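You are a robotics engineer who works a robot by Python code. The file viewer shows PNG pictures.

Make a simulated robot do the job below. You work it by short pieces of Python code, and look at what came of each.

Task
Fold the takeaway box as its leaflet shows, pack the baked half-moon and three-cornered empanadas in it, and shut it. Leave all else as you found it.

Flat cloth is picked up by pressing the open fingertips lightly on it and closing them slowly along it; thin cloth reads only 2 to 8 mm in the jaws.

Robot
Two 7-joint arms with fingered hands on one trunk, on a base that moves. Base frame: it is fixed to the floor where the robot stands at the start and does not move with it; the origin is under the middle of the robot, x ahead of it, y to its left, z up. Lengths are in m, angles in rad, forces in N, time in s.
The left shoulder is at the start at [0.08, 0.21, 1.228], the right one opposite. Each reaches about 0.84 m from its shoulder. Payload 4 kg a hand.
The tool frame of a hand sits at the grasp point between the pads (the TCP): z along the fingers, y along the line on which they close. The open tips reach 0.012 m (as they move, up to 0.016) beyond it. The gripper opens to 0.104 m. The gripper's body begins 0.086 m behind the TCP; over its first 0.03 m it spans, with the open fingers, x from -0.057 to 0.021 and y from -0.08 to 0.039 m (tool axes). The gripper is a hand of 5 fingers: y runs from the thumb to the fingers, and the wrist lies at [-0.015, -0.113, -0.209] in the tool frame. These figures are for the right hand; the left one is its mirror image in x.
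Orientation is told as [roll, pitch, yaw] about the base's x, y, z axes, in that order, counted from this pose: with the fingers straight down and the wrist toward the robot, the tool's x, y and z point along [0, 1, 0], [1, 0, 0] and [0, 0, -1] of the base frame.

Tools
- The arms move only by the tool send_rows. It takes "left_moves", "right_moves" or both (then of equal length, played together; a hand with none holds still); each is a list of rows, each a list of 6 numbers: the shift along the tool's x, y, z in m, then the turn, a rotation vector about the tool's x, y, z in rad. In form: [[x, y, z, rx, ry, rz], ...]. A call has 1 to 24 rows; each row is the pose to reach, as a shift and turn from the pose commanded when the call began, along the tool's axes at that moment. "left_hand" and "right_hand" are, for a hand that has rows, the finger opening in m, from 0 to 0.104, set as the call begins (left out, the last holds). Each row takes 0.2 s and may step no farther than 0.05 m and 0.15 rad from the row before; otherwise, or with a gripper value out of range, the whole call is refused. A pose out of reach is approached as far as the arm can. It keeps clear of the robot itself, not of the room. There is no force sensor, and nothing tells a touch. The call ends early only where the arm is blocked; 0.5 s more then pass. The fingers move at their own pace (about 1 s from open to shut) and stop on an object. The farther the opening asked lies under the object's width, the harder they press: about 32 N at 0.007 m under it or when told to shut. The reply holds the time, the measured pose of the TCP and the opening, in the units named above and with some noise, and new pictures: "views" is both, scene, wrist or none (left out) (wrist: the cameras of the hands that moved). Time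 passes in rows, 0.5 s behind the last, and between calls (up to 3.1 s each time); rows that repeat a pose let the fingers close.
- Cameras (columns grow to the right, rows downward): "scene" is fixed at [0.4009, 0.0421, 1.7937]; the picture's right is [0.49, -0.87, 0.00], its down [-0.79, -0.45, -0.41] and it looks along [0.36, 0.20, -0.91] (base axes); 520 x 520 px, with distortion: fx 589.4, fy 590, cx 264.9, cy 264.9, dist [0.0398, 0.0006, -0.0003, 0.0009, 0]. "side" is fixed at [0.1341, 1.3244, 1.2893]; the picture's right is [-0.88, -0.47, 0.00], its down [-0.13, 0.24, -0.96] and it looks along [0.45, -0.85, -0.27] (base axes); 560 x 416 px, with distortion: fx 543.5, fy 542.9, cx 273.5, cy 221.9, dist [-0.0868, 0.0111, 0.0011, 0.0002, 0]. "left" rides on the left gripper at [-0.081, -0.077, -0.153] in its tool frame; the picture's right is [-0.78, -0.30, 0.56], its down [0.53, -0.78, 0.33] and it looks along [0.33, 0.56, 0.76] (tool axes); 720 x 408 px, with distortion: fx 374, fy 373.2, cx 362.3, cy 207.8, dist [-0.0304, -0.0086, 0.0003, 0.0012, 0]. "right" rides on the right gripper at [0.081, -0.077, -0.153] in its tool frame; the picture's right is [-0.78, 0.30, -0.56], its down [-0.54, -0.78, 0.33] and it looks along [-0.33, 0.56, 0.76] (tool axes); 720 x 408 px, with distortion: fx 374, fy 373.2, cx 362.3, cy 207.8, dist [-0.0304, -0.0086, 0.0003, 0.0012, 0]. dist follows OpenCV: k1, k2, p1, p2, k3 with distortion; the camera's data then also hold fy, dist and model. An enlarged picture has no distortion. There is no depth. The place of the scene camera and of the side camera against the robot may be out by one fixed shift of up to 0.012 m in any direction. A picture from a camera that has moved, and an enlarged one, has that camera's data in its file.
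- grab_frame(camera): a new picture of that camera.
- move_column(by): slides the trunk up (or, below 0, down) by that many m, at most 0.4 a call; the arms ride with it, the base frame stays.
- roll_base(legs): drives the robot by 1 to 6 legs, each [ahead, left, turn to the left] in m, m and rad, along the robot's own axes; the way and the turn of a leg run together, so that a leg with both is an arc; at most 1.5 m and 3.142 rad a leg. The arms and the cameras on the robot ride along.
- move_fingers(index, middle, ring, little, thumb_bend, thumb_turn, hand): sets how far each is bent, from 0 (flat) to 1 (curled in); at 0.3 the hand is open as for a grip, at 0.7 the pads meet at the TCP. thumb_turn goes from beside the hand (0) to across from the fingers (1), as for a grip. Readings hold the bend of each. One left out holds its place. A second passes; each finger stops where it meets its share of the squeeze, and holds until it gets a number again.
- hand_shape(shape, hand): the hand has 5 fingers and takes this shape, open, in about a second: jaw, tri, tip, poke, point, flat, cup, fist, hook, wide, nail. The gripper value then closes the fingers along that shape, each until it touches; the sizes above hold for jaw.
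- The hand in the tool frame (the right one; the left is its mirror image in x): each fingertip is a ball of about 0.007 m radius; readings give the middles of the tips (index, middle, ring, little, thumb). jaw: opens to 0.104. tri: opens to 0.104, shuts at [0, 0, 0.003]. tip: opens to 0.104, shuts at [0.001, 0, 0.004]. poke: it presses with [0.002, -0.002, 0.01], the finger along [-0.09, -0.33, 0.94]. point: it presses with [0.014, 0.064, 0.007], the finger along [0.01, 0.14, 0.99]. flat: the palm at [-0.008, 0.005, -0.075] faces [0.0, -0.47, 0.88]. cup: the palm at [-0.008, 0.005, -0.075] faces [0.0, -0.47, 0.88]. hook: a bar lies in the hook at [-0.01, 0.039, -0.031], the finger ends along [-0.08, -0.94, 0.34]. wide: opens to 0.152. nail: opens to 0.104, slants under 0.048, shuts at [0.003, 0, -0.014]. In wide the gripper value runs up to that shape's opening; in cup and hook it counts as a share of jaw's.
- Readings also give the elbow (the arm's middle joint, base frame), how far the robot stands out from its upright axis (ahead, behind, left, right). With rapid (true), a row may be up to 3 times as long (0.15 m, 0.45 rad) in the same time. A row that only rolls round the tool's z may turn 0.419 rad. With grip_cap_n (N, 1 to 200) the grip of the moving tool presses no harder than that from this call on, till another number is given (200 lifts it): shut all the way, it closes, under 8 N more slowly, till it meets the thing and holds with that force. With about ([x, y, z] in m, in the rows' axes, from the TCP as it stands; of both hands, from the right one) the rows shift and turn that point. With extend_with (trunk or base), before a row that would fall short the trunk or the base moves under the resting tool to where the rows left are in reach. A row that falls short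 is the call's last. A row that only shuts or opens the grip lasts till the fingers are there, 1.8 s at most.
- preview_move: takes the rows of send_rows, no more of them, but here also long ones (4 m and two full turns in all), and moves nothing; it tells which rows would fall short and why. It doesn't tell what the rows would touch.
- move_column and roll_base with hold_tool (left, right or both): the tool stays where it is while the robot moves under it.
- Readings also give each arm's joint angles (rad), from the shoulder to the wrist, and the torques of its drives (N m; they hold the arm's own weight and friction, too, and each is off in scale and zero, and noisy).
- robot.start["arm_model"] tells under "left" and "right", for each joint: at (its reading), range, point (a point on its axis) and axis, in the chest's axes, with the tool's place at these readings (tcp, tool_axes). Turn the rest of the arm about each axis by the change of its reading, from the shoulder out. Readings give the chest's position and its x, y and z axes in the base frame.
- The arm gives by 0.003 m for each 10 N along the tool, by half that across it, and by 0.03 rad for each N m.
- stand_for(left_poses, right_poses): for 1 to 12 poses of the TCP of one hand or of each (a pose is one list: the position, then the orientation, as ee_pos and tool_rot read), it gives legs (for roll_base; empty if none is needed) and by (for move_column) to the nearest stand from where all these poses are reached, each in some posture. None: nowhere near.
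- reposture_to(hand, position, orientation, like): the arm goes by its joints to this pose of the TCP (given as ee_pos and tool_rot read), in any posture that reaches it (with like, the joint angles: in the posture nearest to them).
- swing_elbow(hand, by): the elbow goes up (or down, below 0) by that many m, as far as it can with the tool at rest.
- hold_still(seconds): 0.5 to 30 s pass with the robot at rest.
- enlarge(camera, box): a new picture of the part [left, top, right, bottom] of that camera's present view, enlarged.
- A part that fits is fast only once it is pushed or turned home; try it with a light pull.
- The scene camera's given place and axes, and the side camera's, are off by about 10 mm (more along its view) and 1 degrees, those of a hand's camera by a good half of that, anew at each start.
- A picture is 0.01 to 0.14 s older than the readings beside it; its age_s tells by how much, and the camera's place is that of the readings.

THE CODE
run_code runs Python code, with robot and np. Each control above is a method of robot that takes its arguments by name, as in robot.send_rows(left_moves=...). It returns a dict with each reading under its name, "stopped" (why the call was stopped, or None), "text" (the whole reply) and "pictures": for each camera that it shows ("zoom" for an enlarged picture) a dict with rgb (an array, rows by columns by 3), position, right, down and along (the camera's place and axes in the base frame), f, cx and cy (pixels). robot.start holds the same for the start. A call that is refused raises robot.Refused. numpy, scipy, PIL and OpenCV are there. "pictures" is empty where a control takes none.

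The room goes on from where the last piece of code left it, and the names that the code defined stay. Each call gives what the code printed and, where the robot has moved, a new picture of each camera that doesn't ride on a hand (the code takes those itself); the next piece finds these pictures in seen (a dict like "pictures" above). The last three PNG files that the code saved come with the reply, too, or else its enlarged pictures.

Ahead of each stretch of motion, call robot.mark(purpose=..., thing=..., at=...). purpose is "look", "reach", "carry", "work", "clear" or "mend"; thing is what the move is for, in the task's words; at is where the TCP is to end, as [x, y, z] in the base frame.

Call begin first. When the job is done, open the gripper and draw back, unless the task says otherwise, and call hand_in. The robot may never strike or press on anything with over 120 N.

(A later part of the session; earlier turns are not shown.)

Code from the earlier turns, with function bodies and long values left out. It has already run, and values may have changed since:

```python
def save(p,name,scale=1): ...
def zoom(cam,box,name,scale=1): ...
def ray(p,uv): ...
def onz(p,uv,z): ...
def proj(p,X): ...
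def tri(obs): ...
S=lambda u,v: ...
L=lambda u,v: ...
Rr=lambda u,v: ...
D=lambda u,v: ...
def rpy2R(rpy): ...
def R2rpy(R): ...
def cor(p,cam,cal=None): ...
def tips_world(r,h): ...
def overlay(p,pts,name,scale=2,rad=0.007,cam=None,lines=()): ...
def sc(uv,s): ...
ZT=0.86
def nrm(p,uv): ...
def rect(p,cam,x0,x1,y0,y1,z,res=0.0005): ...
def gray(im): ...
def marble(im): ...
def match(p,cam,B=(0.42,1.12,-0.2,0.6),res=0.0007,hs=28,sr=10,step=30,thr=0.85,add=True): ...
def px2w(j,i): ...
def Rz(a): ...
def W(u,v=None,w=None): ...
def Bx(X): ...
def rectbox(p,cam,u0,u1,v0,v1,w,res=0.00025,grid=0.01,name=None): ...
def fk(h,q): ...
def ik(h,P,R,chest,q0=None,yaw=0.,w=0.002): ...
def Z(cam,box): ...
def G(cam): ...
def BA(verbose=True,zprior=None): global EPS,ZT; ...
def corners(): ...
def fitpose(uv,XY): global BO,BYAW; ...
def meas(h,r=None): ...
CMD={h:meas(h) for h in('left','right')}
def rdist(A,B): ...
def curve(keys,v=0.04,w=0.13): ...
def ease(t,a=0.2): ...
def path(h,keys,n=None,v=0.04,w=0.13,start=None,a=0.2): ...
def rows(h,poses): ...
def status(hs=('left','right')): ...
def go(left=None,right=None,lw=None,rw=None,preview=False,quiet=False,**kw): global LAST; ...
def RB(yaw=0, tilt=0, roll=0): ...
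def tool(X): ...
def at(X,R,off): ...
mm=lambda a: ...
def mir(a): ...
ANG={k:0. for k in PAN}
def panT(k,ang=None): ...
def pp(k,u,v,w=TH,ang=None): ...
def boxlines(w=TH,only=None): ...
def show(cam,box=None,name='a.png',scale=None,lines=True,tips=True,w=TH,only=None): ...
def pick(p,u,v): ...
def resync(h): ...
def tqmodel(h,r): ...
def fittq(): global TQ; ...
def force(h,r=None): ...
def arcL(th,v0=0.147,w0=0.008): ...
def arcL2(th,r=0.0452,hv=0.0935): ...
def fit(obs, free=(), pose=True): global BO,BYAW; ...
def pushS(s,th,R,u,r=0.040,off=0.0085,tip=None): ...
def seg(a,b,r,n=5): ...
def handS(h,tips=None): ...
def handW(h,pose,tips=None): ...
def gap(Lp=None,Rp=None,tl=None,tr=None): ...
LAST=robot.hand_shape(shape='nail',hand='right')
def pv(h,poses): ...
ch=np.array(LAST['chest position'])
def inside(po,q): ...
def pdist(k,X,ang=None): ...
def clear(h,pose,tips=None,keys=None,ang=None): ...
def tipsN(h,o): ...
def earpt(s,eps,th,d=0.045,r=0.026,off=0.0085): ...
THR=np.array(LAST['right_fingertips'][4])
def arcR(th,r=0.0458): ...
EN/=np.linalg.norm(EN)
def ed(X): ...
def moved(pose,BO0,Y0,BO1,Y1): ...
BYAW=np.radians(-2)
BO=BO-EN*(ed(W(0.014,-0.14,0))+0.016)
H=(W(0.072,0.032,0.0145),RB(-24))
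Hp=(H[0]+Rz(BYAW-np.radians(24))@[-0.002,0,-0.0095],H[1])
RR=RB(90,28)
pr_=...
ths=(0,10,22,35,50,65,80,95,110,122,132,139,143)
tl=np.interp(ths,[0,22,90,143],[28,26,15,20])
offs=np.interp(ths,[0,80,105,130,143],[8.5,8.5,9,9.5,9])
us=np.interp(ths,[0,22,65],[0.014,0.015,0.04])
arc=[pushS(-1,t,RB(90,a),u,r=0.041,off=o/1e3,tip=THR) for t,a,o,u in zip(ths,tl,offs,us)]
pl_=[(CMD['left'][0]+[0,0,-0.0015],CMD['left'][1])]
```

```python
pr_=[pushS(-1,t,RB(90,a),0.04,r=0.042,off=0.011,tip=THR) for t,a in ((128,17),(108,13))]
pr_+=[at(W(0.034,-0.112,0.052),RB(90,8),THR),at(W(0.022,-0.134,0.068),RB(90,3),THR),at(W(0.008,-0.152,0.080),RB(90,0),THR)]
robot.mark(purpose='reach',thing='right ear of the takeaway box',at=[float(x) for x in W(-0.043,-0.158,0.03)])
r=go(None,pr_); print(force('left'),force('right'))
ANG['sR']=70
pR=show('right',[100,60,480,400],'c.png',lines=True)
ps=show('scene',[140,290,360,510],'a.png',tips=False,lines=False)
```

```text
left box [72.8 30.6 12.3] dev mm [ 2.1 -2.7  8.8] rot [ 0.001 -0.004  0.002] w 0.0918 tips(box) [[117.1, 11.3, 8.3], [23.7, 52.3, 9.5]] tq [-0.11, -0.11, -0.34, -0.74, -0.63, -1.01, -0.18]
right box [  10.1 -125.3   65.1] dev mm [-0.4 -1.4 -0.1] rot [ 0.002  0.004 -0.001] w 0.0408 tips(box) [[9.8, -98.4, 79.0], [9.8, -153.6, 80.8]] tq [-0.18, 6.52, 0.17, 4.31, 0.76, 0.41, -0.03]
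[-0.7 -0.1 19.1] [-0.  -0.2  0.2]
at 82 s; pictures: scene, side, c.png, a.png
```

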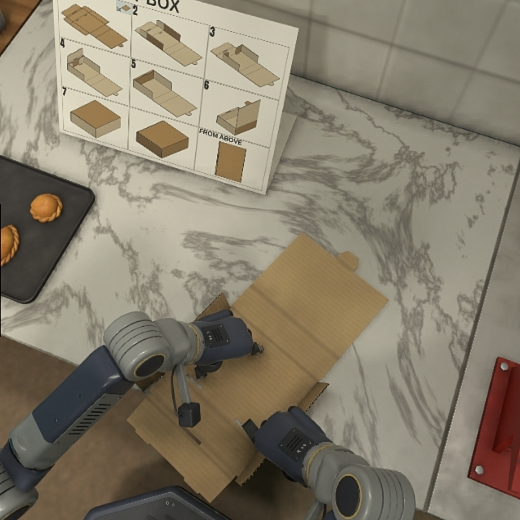

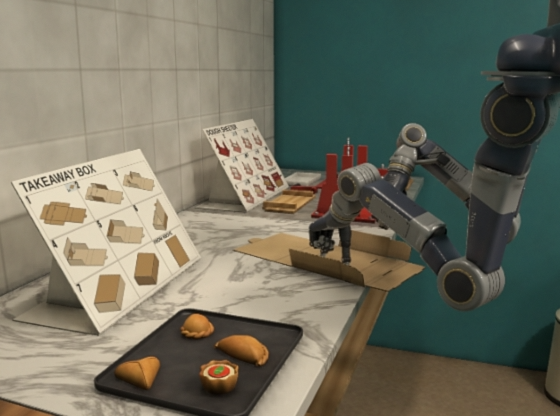

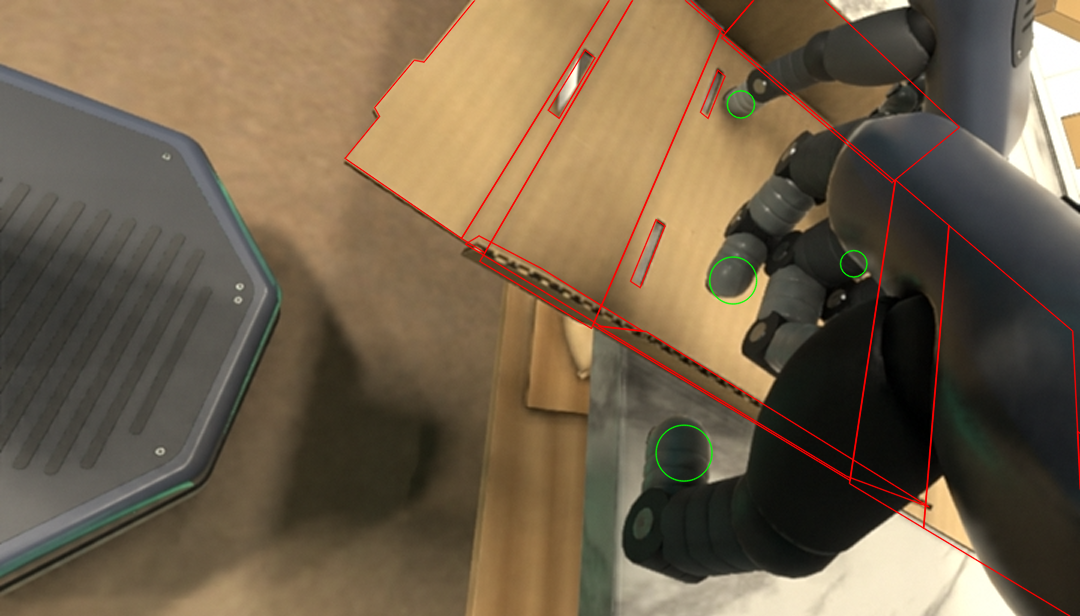

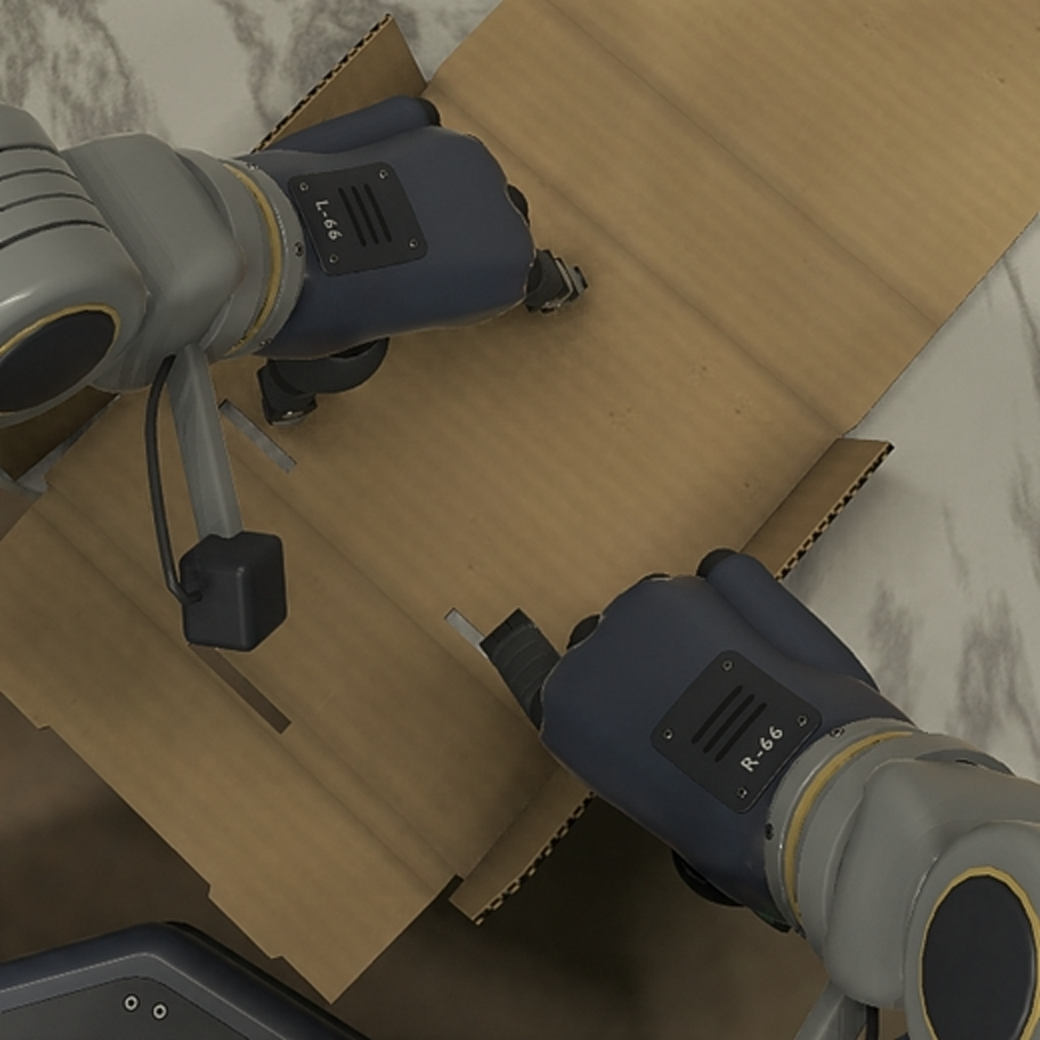

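```python
fit([(ps,{'sRb':(889,443),'eRout':(474,918),'eRin':(450,899),'innerR':(333,1001),'sLb':(391,16),'bR':(841,436),'slotRL':(450,613),'slotLR':(292,468),'slotLL':(224,404),'tsR':(286,728)})],['sL','sR','eR'])
resync('right')
IX5=np.array([0.001,0.0345,0.005]); t5=tipsN('right',0.055); t5[[0,4],2]=0.005
RE=RB(90,0)
thw=ANG['sR']
sw=[(-2,0.045,0.028,0.013),(15,0.045,0.027,0.0085),(35,0.045,0.026,0.0085),(55,0.045,0.026,0.0085),(75,0.045,0.026,0.0085),(95,0.045,0.026,0.0085),(112,0.044,0.026,0.0085),(128,0.043,0.026,0.0085),(142,0.041,0.026,0.0085)]
k0=at(earpt(-1,-2,thw,0.045,0.028,0.016),RE,IX5)
pr_=path('right',[(k0[0]+[0.012,0,0.032],RE),k0],n=5)+[at(earpt(-1,e,thw,d,r_,o),RE,IX5) for e,d,r_,o in sw[1:]]
def eps_needed(h,k,tips,s,e0):
    n='eR' if s<0 else 'eL'
    for e in np.arange(e0,180,2.):
        if clear(h,k,tips,[n],{**ANG,n:e})[n]>-0.3: return e
e=-4
for k in pr_:
    e=eps_needed('right',k,t5,-1,e); print(np.round(Bx(k[0]+k[1]@IX5)*1e3),e,clear('right',k,t5,['sR','base','front','eR'],{**ANG,'eR':e}),gap([meas('left')],[k],None,t5))
go(None,pr_,preview=True)
```

```text
box [0.5039 0.1735 0.8497] -11.43 {'sL': np.float64(70.7), 'sR': np.float64(68.7), 'eL': np.float64(-8.1), 'eR': np.float64(-1.6)} res {'sRb': 0.1, 'eRout': 0.1, 'eRin': 0.2, 'innerR': 0.4, 'sLb': 0.2, 'bR': 0.1, 'slotRL': 0.3, 'slotLR': 0.8, 'slotLL': 0.4, 'tsR': 0.4}
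[  -3. -100.   60.] -4.0 {'sR': 11.0, 'base': 50.0, 'front': 49.8, 'eR': 11.8} [71.]
[ -20. -115.   57.] -4.0 {'sR': 17.6, 'base': 53.6, 'front': 49.7, 'eR': 5.9} [82.]
[ -32. -121.   52.] -4.0 {'sR': 28.2, 'base': 56.3, 'front': 47.0, 'eR': 2.8} [88.]
[ -40. -122.   34.] -2.0 {'sR': 18.2, 'base': 49.7, 'front': 32.4, 'eR': 0.2} [97.]
[ -42. -123.   21.] -2.0 {'sR': 8.3, 'base': 45.8, 'front': 24.0, 'eR': 0.4} [103.]
[ -43. -103.   28.] 24.0 {'sR': 8.8, 'base': 43.3, 'front': 18.4, 'eR': 0.3} [83.]
[-39. -88.  33.] 42.0 {'sR': 13.3, 'base': 42.1, 'front': 22.6, 'eR': -0.2} [67.]
[-30. -76.  37.] 60.0 {'sR': 19.0, 'base': 38.8, 'front': 27.3, 'eR': -0.1} [55.]
[-17. -67.  41.] 78.0 {'sR': 20.8, 'base': 34.5, 'front': 30.7, 'eR': 0.2} [48.]
[ -2. -63.  42.] 96.0 {'sR': 10.2, 'base': 32.3, 'front': 32.3, 'eR': 0.6} [48.]
[ 11. -64.  42.] 112.0 {'sR': 11.3, 'base': 31.7, 'front': 33.3, 'eR': 0.0} [55.]
[ 22. -69.  40.] 128.0 {'sR': 15.5, 'base': 29.9, 'front': 36.1, 'eR': 0.0} [65.]
[ 30. -76.  37.] 142.0 {'sR': 18.9, 'base': 27.3, 'front': 38.3, 'eR': 0.0} [72.]
13 rows: every row is in reach
right fingertips at the last pose, as now bent (base frame): [[0.516, 0.087, 0.905], [0.52, 0.056, 0.938], [0.535, 0.049, 0.946], [0.547, 0.046, 0.953], [0.505, 0.033, 0.906]]
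at 82 s; pictures: scene, side
```

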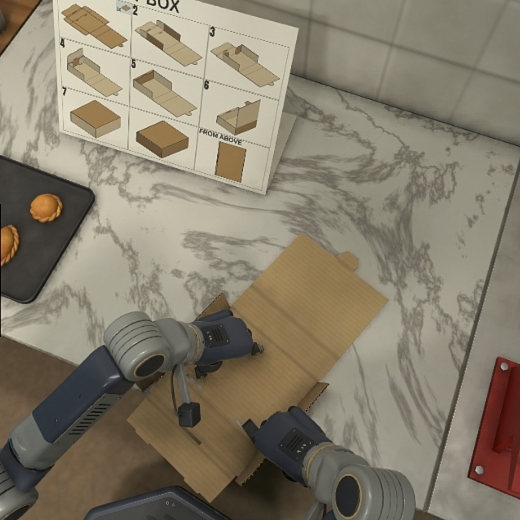

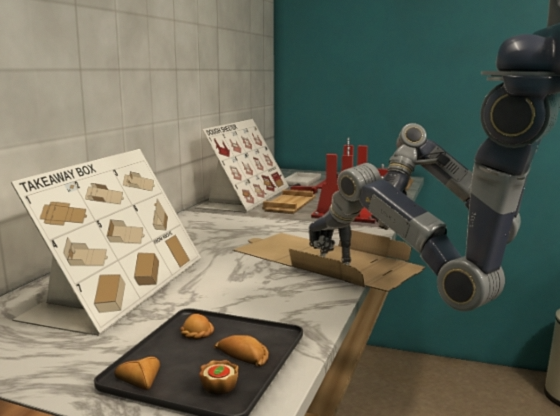

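```python
k0=at(earpt(-1,-2,thw,0.045,0.030,0.022),RE,IX5)
pr_=path('right',[(k0[0]+[0.008,-0.003,0.036],RE),k0],n=5)+[at(earpt(-1,e,thw,d,r_,o),RE,IX5) for e,d,r_,o in [(3,0.045,0.027,0.0085),(20,0.045,0.027,0.0085)]+sw[2:]]
robot.mark(purpose='work',thing='right ear of the takeaway box',at=[float(x) for x in pr_[-1][0]])
r=go(None,pr_,rw=0.055); print(force('left'),force('right'),LAST['right_fingertips'])
ANG['eR']=135
pR=show('right',[200,100,500,400],'c.png',lines=True)
pd=show('side',[320,200,420,280],'a.png',tips=False,lines=True)
pL=show('left',[360,0,720,300],'b.png',lines=True)
```

```text
left box [72.  30.4 13.2] dev mm [ 2.3 -1.7  9.7] rot [0.003 0.001 0.004] w 0.0921 tips(box) [[121.5, 7.9, 9.3], [23.8, 52.1, 10.4]] tq [-0.17, 0.78, -0.24, -0.53, -0.61, -0.96, -0.1]
right box [  30.3 -109.2   41.8] dev mm [-0.   1.  -0.5] rot [0.004 0.002 0.007] w 0.0553 tips(box) [[29.6, -74.5, 50.9], [30.0, -143.8, 51.0]] tq [0.35, 6.58, 1.18, 4.95, 0.51, 0.53, -0.02]
[-0.7 -0.1 18.2] [-0.7  1.1 -0.2] [[0.0005, 0.0347, -0.0089], [-0.0095, -0.0027, -0.0473], [-0.0253, -0.0067, -0.0545], [-0.0368, -0.0075, -0.0619], [0.0006, -0.0346, -0.0093]]
at 85 s; pictures: scene, side, c.png, a.png, b.png
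```

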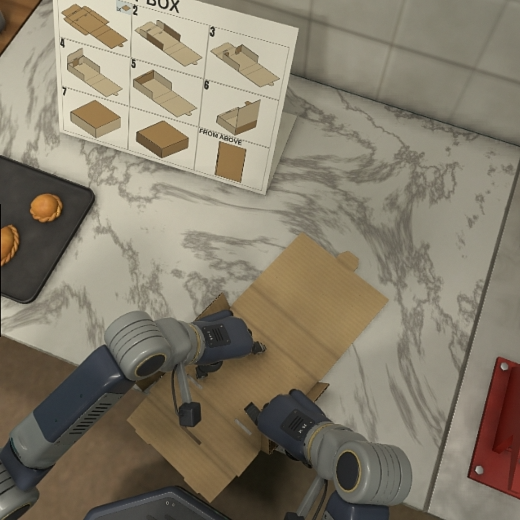

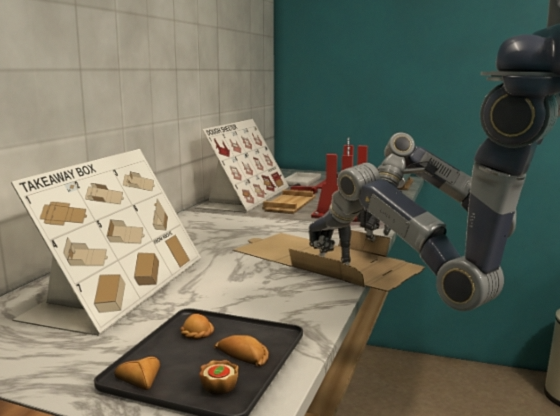

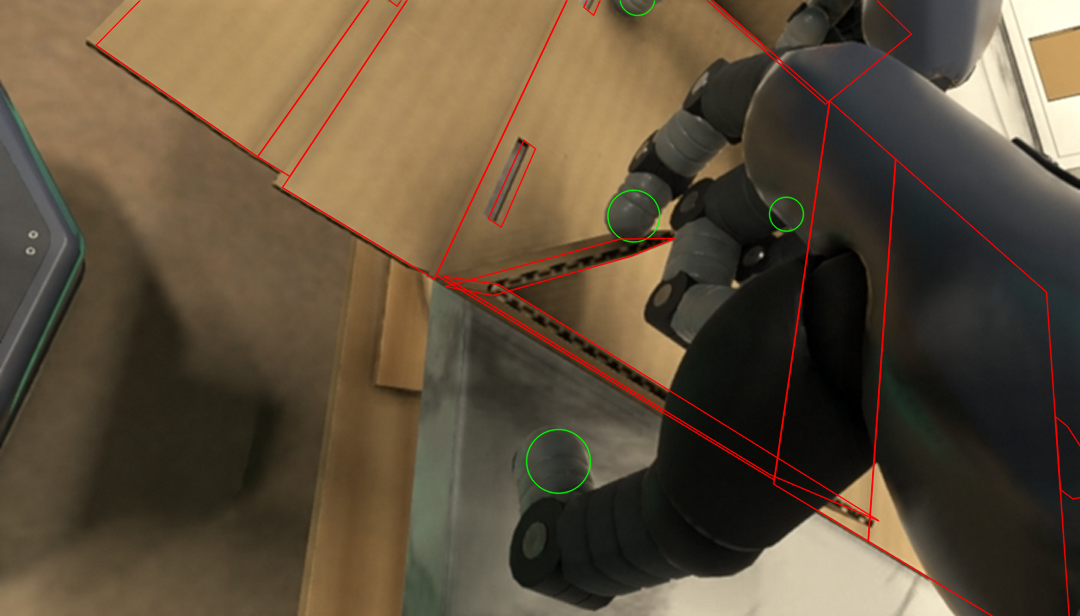

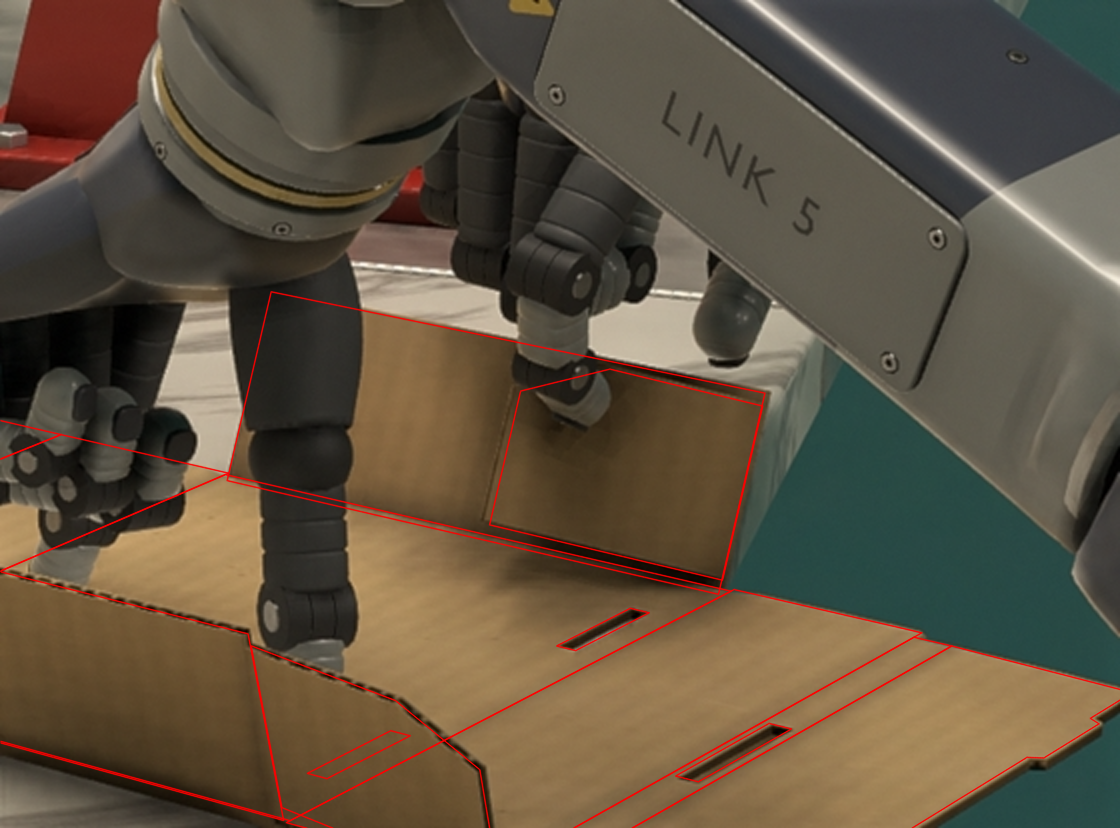

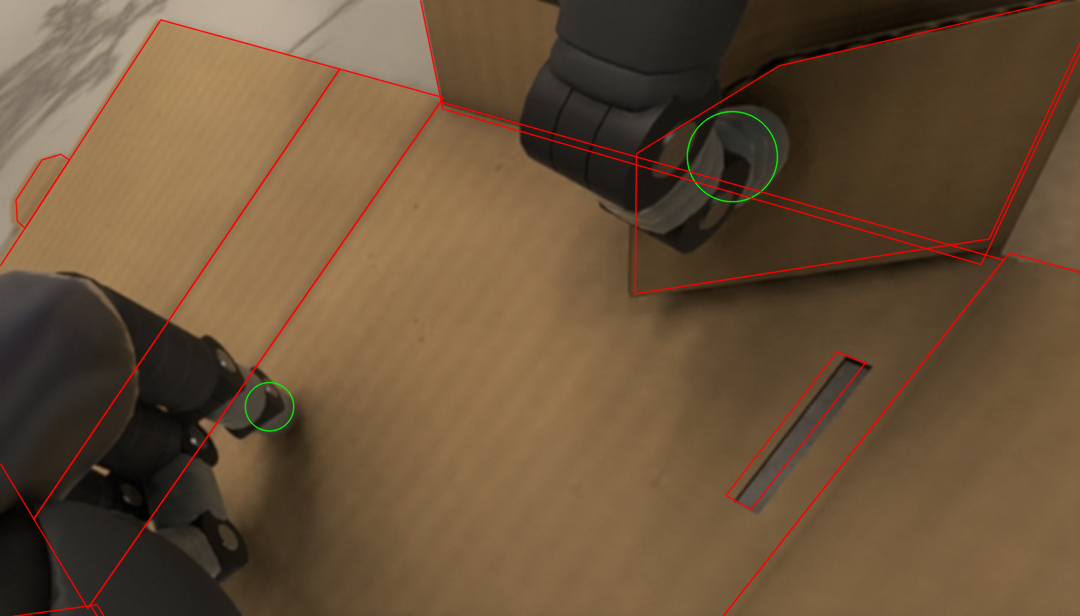

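```python
k=at(W(0.031,-0.1075,0.0405),RB(90,-6),[0.001,0,-0.014])
pr_=path('right',[k],n=4,a=0)
r=go(None,pr_,rw=0.009,grip_cap_n=7); print(force('left'),force('right'),LAST['right_fingertips'])
ANG['eR']=165
pR=show('right',[200,100,500,400],'c.png',lines=True)
pd=show('side',[320,200,420,280],'a.png',tips=False,lines=True)
BO_s,BY_s=BO.copy(),BYAW
JF=np.array([-0.0,0.0585,0.0036])
for yw,dist in ((-12,0.06),(-22,0.045),(-22,0.06)):
    BYAW=np.radians(yw); BO=np.array([0.53,0.17,ZT]); BO=BO+EN*(dist-ed(BO)); print(yw,BO,[round(ed(W(-0.1035,v,0))*1e3) for v in (-0.02,0.03)])
    for h,kk in (('left',at(W(-0.093,-0.015,-0.012),RB(0,38),JF)),('left',at(W(-0.07,-0.015,0.055),RB(0,25),JF)),('left',at(W(-0.01,-0.015,0.09),RB(0,10),JF)),('left',at(W(0.045,-0.015,0.055),RB(0,0),JF)),('right',at(W(0.112,-0.018,0.01),RB(90,-16),[0,0.046,0.004]))):
        q,e,pts=ik(h,kk[0],kk[1],ch,LAST[h+'_joint angles']); print('  ',h,np.round(q,2),round(e,4),'elbow',pts[3].round(2),'wrist',pts[5].round(3))
BO,BYAW=BO_s,BY_s
```

```text
left box [72.1 30.5 13.2] dev mm [ 2.4 -1.7  9.7] rot [0.001 0.    0.001] w 0.086 tips(box) [[119.7, 8.1, 10.2], [24.0, 52.3, 10.3]] tq [-0.02, 0.57, -0.21, -0.71, -0.74, -1.01, -0.12]
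right box [  33.7 -106.2   28.6] dev mm [2.2 2.4 2.1] rot [ 0.007 -0.005 -0.003] w 0.0445 tips(box) [[33.9, -69.8, 33.0], [31.9, -119.8, 45.4]] tq [0.07, 3.46, -0.24, 3.26, 0.22, -0.91, -0.07]
[-0.9 -0.4 18.7] [4.3 1.4 6.5] [[-0.0001, 0.0358, -0.0079], [-0.0095, -0.0027, -0.0473], [-0.0253, -0.0067, -0.0545], [-0.0368, -0.0075, -0.0619], [0.0017, -0.0152, -0.0154]]
-12 [0.5449 0.1721 0.8497] [-44, -27]
   left [-1.14 -0.56 -0.2   1.77 -1.56 -1.09  1.84] 0.0001 elbow [0.13 0.53 0.99] wrist [0.193 0.247 0.9  ]
   left [-0.38 -0.65 -0.51  2.17 -1.08 -0.75  0.92] 0.0002 elbow [0.02 0.45 1.  ] wrist [0.236 0.238 1.025]
   left [-0.35 -0.05 -0.47  2.23 -0.45 -1.47  0.48] 0.0001 elbow [0.17 0.38 0.93] wrist [0.333 0.217 1.119]
   left [-0.35  0.22 -0.33  1.96 -0.21 -1.59  0.41] 0.0 elbow [0.24 0.36 0.93] wrist [0.421 0.199 1.118]
   right [ 0.14  0.78 -0.6   1.2   0.72 -1.63 -0.87] 0.0 elbow [ 0.39 -0.09  1.01] wrist [0.646 0.036 1.109]
-22 [0.53   0.17   0.8497] [-55, -30]
   left [-0.24 -0.86 -0.23  1.83  0.14  0.34 -0.29] 0.0001 elbow [-0.03  0.43  1.05] wrist [0.197 0.305 0.9  ]
   left [ 0.   -0.91 -0.4   2.25 -0.09 -0.33 -0.25] 0.0001 elbow [-0.05  0.37  1.06] wrist [0.237 0.288 1.025]
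   left [-0.27 -0.16 -0.41  2.31 -0.26 -1.36  0.21] 0.0 elbow [0.14 0.39 0.94] wrist [0.33  0.251 1.119]
   left [-0.3   0.16 -0.33  2.03 -0.1  -1.55  0.23] 0.0 elbow [0.23 0.36 0.93] wrist [0.412 0.218 1.118]
   right [ 0.22  0.66 -0.61  1.41  0.64 -1.67 -0.69] 0.0 elbow [ 0.36 -0.1   0.98] wrist [0.606 0.018 1.109]
-22 [0.5449 0.1721 0.8497] [-40, -15]
   left [-0.25 -0.82 -0.2   1.83  0.14  0.3  -0.28] 0.0001 elbow [-0.03  0.43  1.04] wrist [0.212 0.307 0.9  ]
   left [-0.01 -0.83 -0.38  2.24 -0.09 -0.38 -0.21] 0.0001 elbow [-0.04  0.38  1.04] wrist [0.252 0.29  1.025]
   left [-0.25 -0.11 -0.38  2.28 -0.21 -1.37  0.18] 0.0 elbow [0.15 0.39 0.93] wrist [0.344 0.253 1.119]
   left [-0.29  0.19 -0.31  1.99 -0.07 -1.54  0.2 ] 0.0 elbow [0.24 0.36 0.93] wrist [0.427 0.22  1.118]
   right [ 0.2   0.7  -0.6   1.34  0.65 -1.64 -0.71] 0.0 elbow [ 0.37 -0.1   0.99] wrist [0.621 0.02  1.109]
at 87 s; pictures: scene, side, c.png, a.png
```

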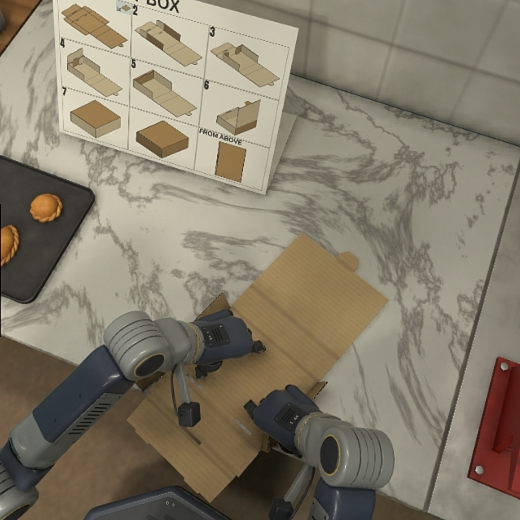

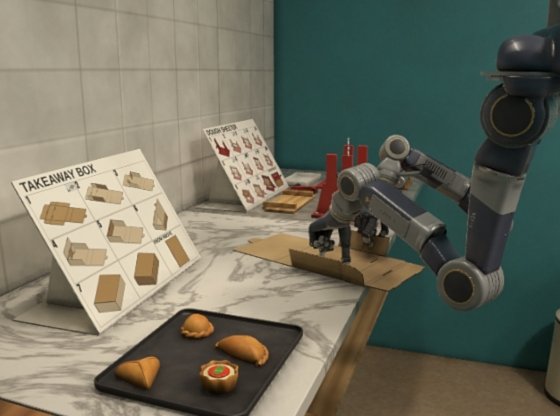

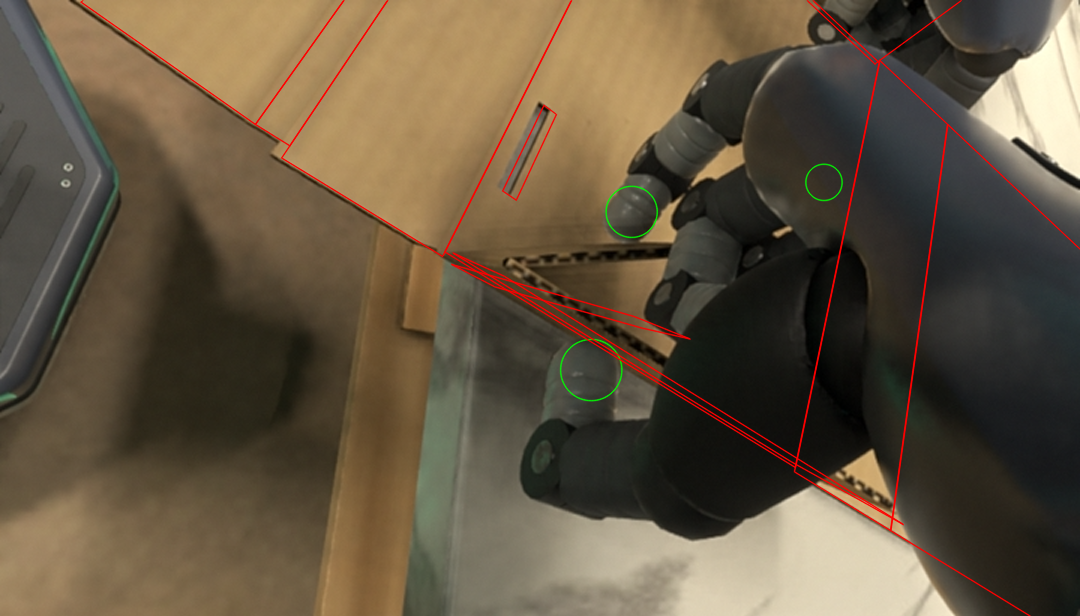

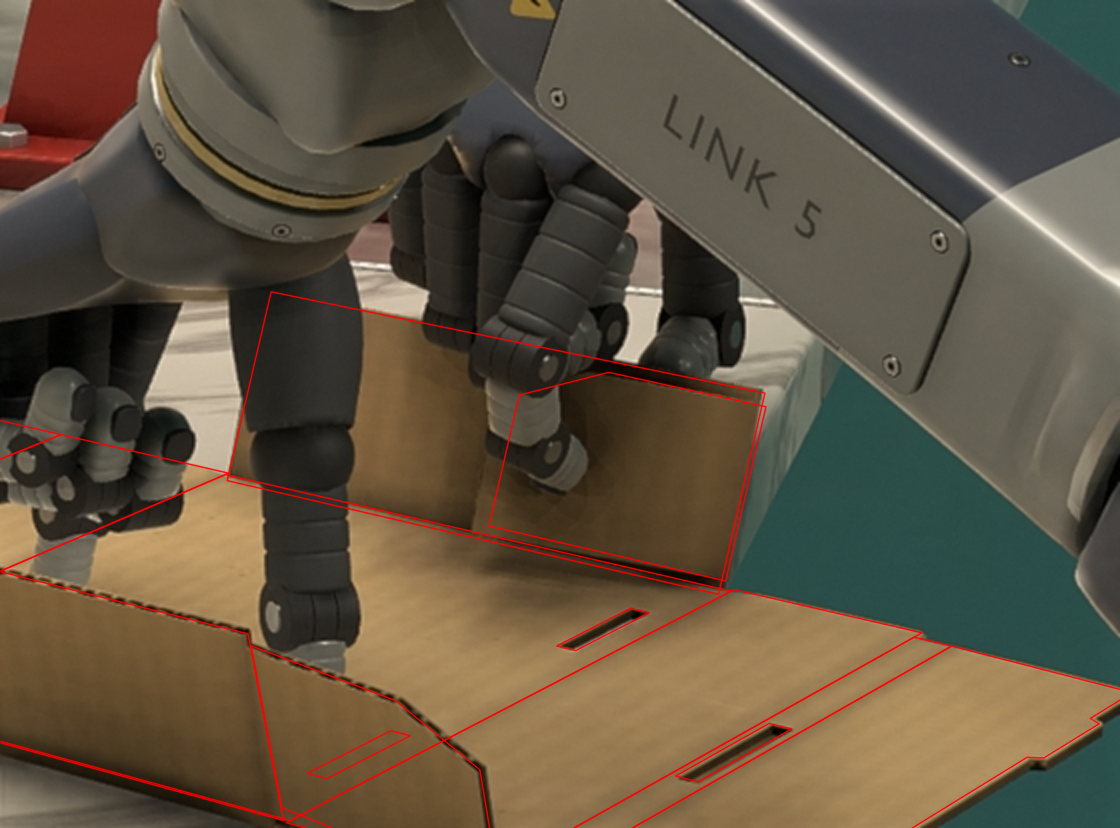

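```python
k=at(W(0.031,-0.1045,0.0445),RB(90,-4),[0.001,0,-0.014])
pr_=path('right',[k],n=2,a=0)+[k]*3
r=go(None,pr_,rw=0.009,grip_cap_n=10); print(force('left'),force('right'),LAST['right_fingertips'])
pR=show('right',[200,100,500,400],'c.png',lines=False)
pd=show('side',[320,200,420,280],'a.png',tips=False,lines=True)
```

```text
left box [72.5 29.3 13.2] dev mm [ 2.6 -2.9  9.7] rot [-0.001 -0.003  0.004] w 0.0941 tips(box) [[118.5, 8.6, 7.8], [23.3, 51.9, 10.5]] tq [-0.06, -0.1, -0.16, -0.71, -0.75, -1.36, -0.17]
right box [  31.8 -102.9   29.9] dev mm [ 0.3  2.6 -0.6] rot [0.003 0.002 0.001] w 0.0265 tips(box) [[29.7, -78.9, 43.1], [29.2, -115.4, 47.2]] tq [-0.15, 6.4, 1.19, 4.93, 0.74, 0.45, -0.04]
[ 0.7 -1.2 18.4] [-0.1 -0.1 -0.2] [[0.0021, 0.023, -0.0147], [-0.0087, -0.0037, -0.0556], [-0.0241, -0.0052, -0.0639], [-0.0372, -0.0055, -0.0689], [0.0027, -0.0137, -0.0164]]
at 90 s; pictures: scene, side, c.png, a.png
```

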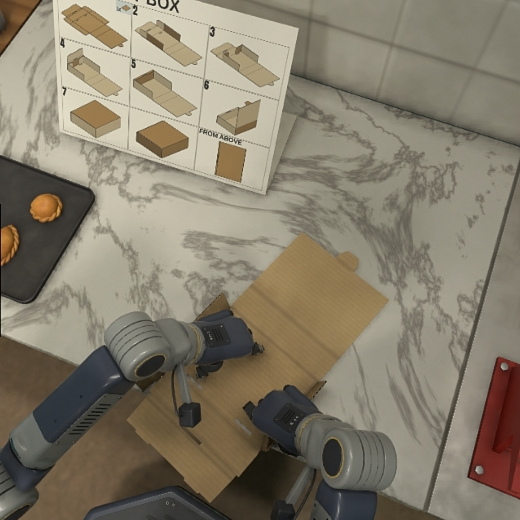

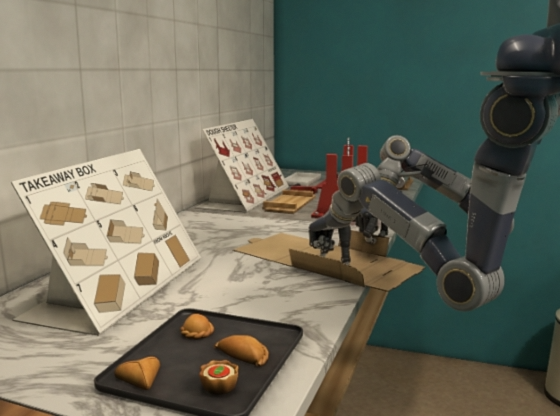

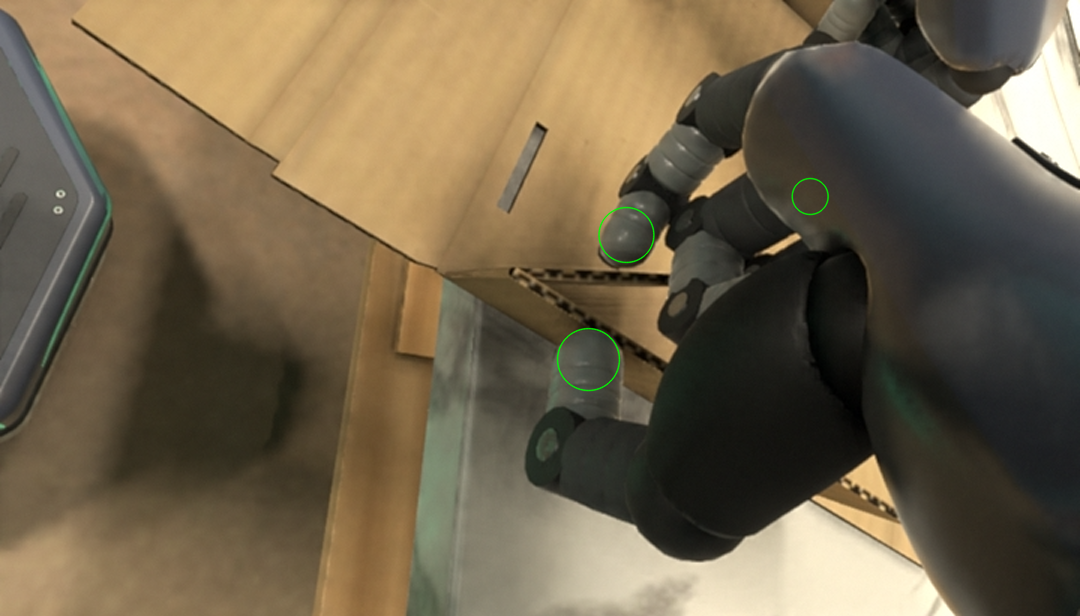

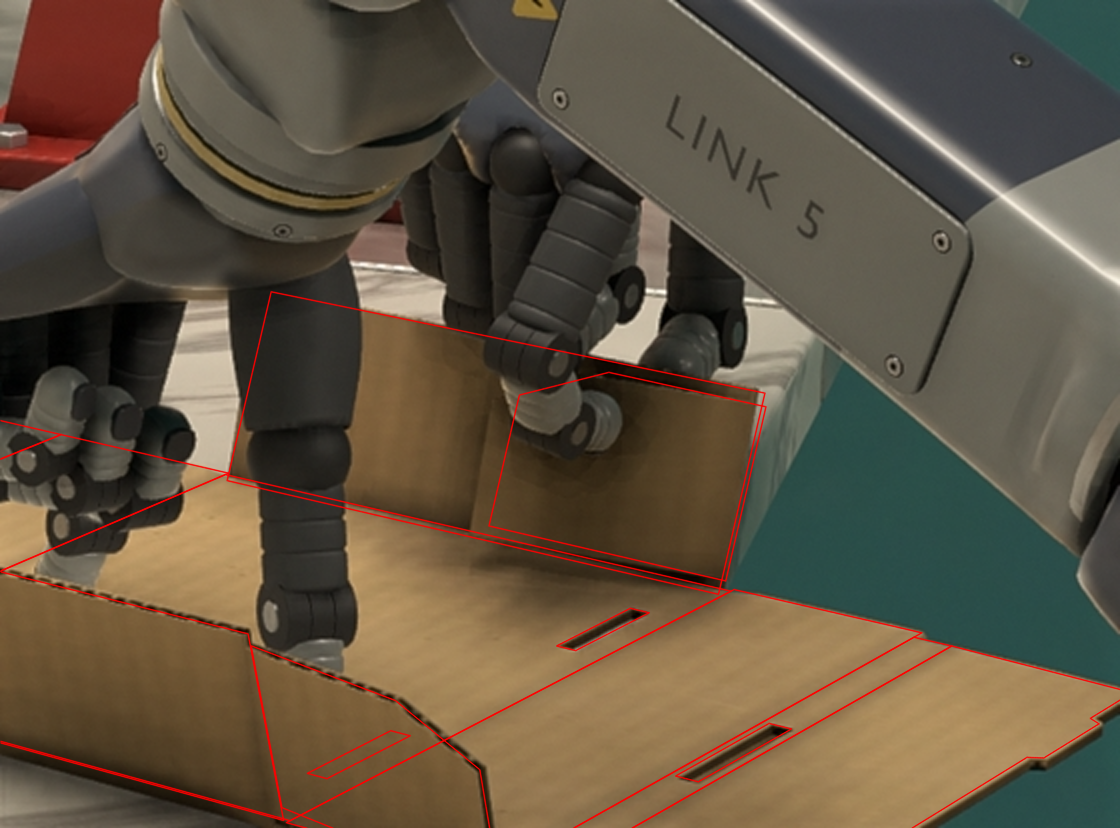

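```python
ANG['eR']=147; ANG['sR']=78
resync('right'); B0,Y0=BO.copy(),BYAW; kr=CMD['right']
Pl,Rl=CMD['left']; up=(W(0.068,0.034,0.072),RB(-30))
B1,Y1=np.array([0.542,0.170,ZT]),np.radians(-20)
ts=[0,0]+[ease((i+1)/8,.3) for i in range(8)]
pr_=[moved(kr,B0,Y0,B0+(B1-B0)*t,Y0+(Y1-Y0)*t) for t in ts]
BO,BYAW=B1,Y1
IX7=np.array([-0.001,0.043,0.005]); t7=tipsN('left',0.072); t7[[0,4],2]=0.005
hov=at(W(-0.035,0.135,0.085),RB(-78,0),IX7)
pl_=path('left',[(Pl+[0.001,0,0.035],Rl),up,hov],n=12)
print(gap(pl_,pr_)); go(pl_,pr_,preview=True)
robot.mark(purpose='carry',thing='takeaway box',at=[float(x) for x in pr_[-1][0]])
r=go(pl_,pr_,lw=0.072); print(force('left'),force('right'),LAST['left_fingertips'])
ps=show('scene',[130,230,410,510],'a.png',tips=False,lines=True)
pL=show('left',[240,60,680,408],'c.png',lines=True)
```

```text
[ 64.  64.  62.  63.  70.  72.  77.  91. 112. 140. 161. 168.]
12 rows: every row is in reach
left fingertips at the last pose, as now bent (base frame): [[0.556, 0.301, 0.934], [0.571, 0.353, 0.986], [0.588, 0.354, 0.994], [0.6, 0.353, 1.001], [0.57, 0.404, 0.936]]
right fingertips at the last pose, as now bent (base frame): [[0.542, 0.084, 0.893], [0.544, 0.059, 0.935], [0.559, 0.052, 0.943], [0.571, 0.047, 0.948], [0.529, 0.051, 0.896]]
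left box [-41.7 177.5  88.7] dev mm [ 1.2 -0.2 -1.3] rot [-0.001  0.001  0.002] w 0.0922 tips(box) [[-30.8, 126.2, 84.6], [-52.8, 229.0, 86.4]] tq [0.07, 10.01, 2.4, 4.65, 1.04, 0.14, 0.0]
right box [  32.8 -103.6   29.3] dev mm [ 0.7 -1.1 -0.6] rot [0.004 0.003 0.003] w 0.0256 tips(box) [[31.2, -80.2, 42.5], [30.3, -114.9, 46.7]] tq [-0.14, 6.98, 1.14, 4.97, 0.67, 0.48, -0.02]
[-0.  -1.  -1.7] [-0.   0.  -0.1] [[-0.0001, 0.0525, 0.0042], [0.0079, -0.0044, -0.0471], [0.0247, -0.0064, -0.0547], [0.0372, -0.0082, -0.0618], [0.0, -0.0526, 0.0023]]
at 94 s; pictures: scene, side, a.png, c.png
```

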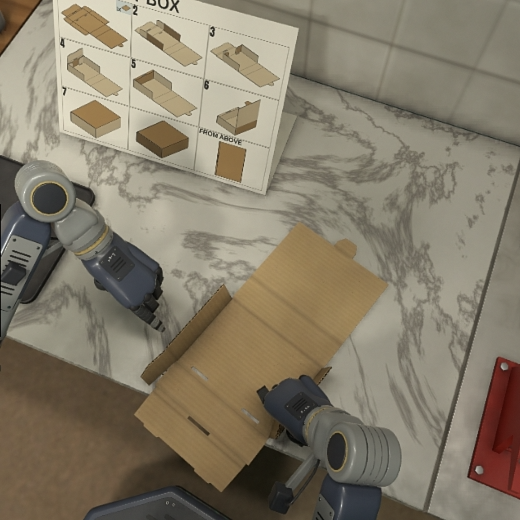

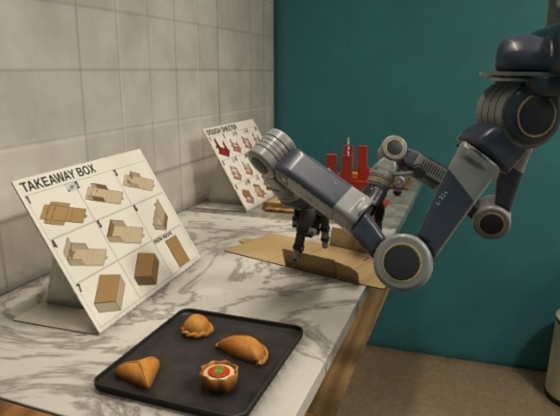

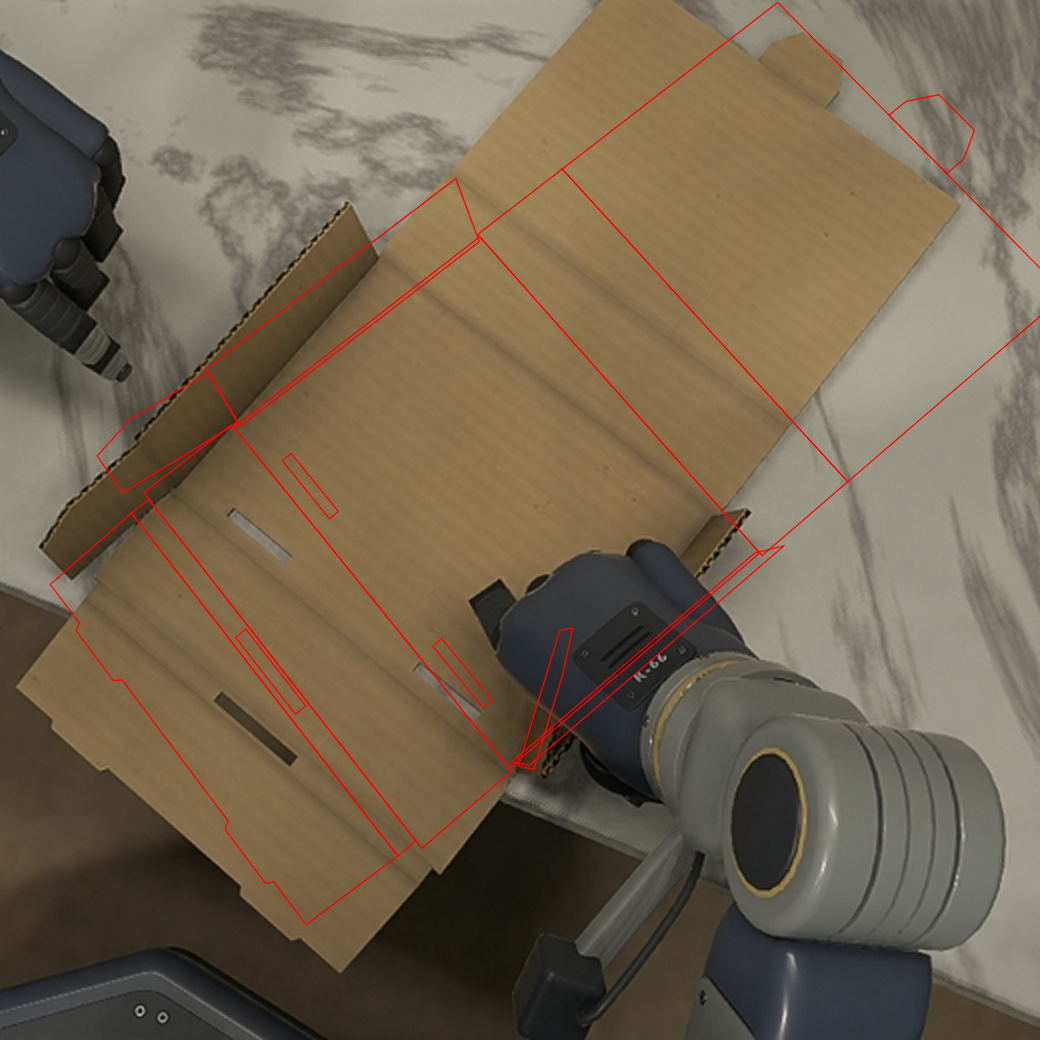

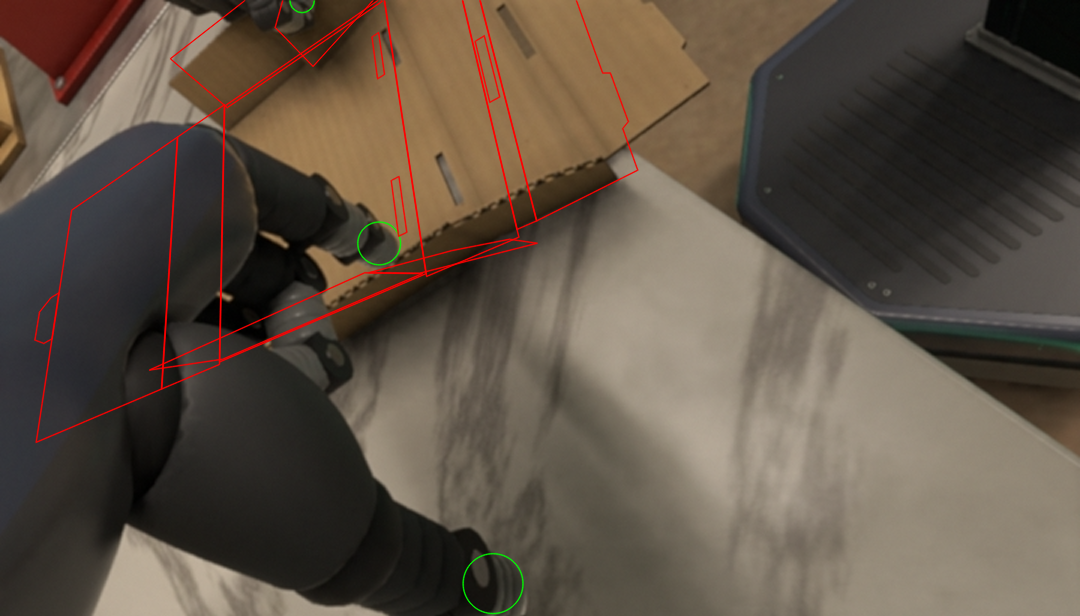

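```python
fit([(ps,{'lidR':(959,206),'innerR':(340,972),'innerL':(17,686),'sLb':(349,203),'sRb':(746,509),'eLout':(44,549),'eLin':(72,577),'slotLL':(231,512),'slotLR':(289,558),'tsR':(294,761)})],['sL','sR','eL'])
print(ed(BO),[round(ed(W(-0.1035,v,0))*1e3) for v in (-0.02,0.03)])
BO_s=BO.copy()
for sh in (0,0.025):
  BO=BO_s+Rz(BYAW)@[sh,0,0]
  for yw,ti in ((0,30),(-15,30),(-25,32)):
    kk=at(W(-0.093,-0.005,-0.012),RB(yw,ti),JF)
    q,e,pts=ik('left',kk[0],kk[1],ch,LAST['left_joint angles']); print(sh,yw,np.round(q,2),round(e,4),'elbow',pts[3].round(2),'wrist',pts[5].round(3))
    pv('left',path('left',[(W(-0.1,0.1,0.1),RB(-40,10)),kk],n=20)[:24])
BO=BO_s
pT=show('left',[560,0,720,150],'a.png',lines=False)
```

```text
box [0.5218 0.1724 0.8497] -8.71 {'sL': np.float64(71.6), 'sR': np.float64(73.6), 'eL': np.float64(-8.2), 'eR': 147} res {'lidR': 0.1, 'innerR': 0.4, 'innerL': 0.3, 'sLb': 0.6, 'sRb': 0.1, 'eLout': 0.9, 'eLin': 0.9, 'slotLL': 0.3, 'slotLR': 0.7, 'tsR': 0.6}
0.037184775826947646 [-68, -53]
0 0 [ 0.24  0.69 -2.54  1.88 -0.53 -1.98  2.1 ] 0.0197 elbow [0.39 0.42 1.01] wrist [0.19  0.211 0.946]
left left hand would fall short: row 14, 15, 16, 17, 18, 19, 20 (row 14: joint 3 at its end (1 is at the shoulder); short by 0.016 m and 0.07 rad; another posture of the arm reaches the last pose; with extend_with the robot looks for a place from which the rows are in reach)
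0 -15 [-0.29 -0.89 -0.26  1.96  0.89  0.14 -1.05] 0.0002 elbow [-0.04  0.44  1.05] wrist [0.202 0.298 0.936]
left left hand would fall short: row 15, 16, 17, 18, 19, 20 (row 15: joint 3 at its end (1 is at the shoulder); short by 0.014 m and 0.052 rad; another posture of the arm reaches the last pose; with extend_with the robot looks for a place from which the rows are in reach)
0 -25 [ 0.9  -0.99 -0.14  1.95  1.24 -1.17 -2.09] 0.0001 elbow [0.03 0.16 1.08] wrist [0.222 0.338 0.927]
left every row is in reach
0.025 0 [ 0.15  0.79 -2.54  1.87 -0.44 -1.98  2.21] 0.0106 elbow [0.42 0.41 1.03] wrist [0.206 0.216 0.941]
left left hand would fall short: row 15, 16, 17, 18, 19, 20 (row 15: joint 3 at its end (1 is at the shoulder); short by 0.018 m and 0.07 rad; another posture of the arm reaches the last pose; with extend_with the robot looks for a place from which the rows are in reach)
0.025 -15 [ 0.9  -1.09 -0.27  1.95  1.27 -0.88 -2.12] 0.0001 elbow [0.02 0.15 1.11] wrist [0.226 0.294 0.936]
left left hand would fall short: row 16, 17, 18, 19, 20 (row 16: joint 3 at its end (1 is at the shoulder); short by 0.028 m and 0.087 rad; another posture of the arm reaches the last pose; with extend_with the robot looks for a place from which the rows are in reach)
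0.025 -25 [ 0.85 -0.93 -0.23  1.93  1.21 -1.07 -2.  ] 0.0001 elbow [0.03 0.18 1.06] wrist [0.247 0.334 0.927]
left left hand would fall short: row 16, 17, 18, 19, 20 (row 16: joint 3 at its end (1 is at the shoulder); short by 0.019 m and 0.052 rad; another posture of the arm reaches the last pose; with extend_with the robot looks for a place from which the rows are in reach)
at 97 s; pictures: scene, side, a.png
```

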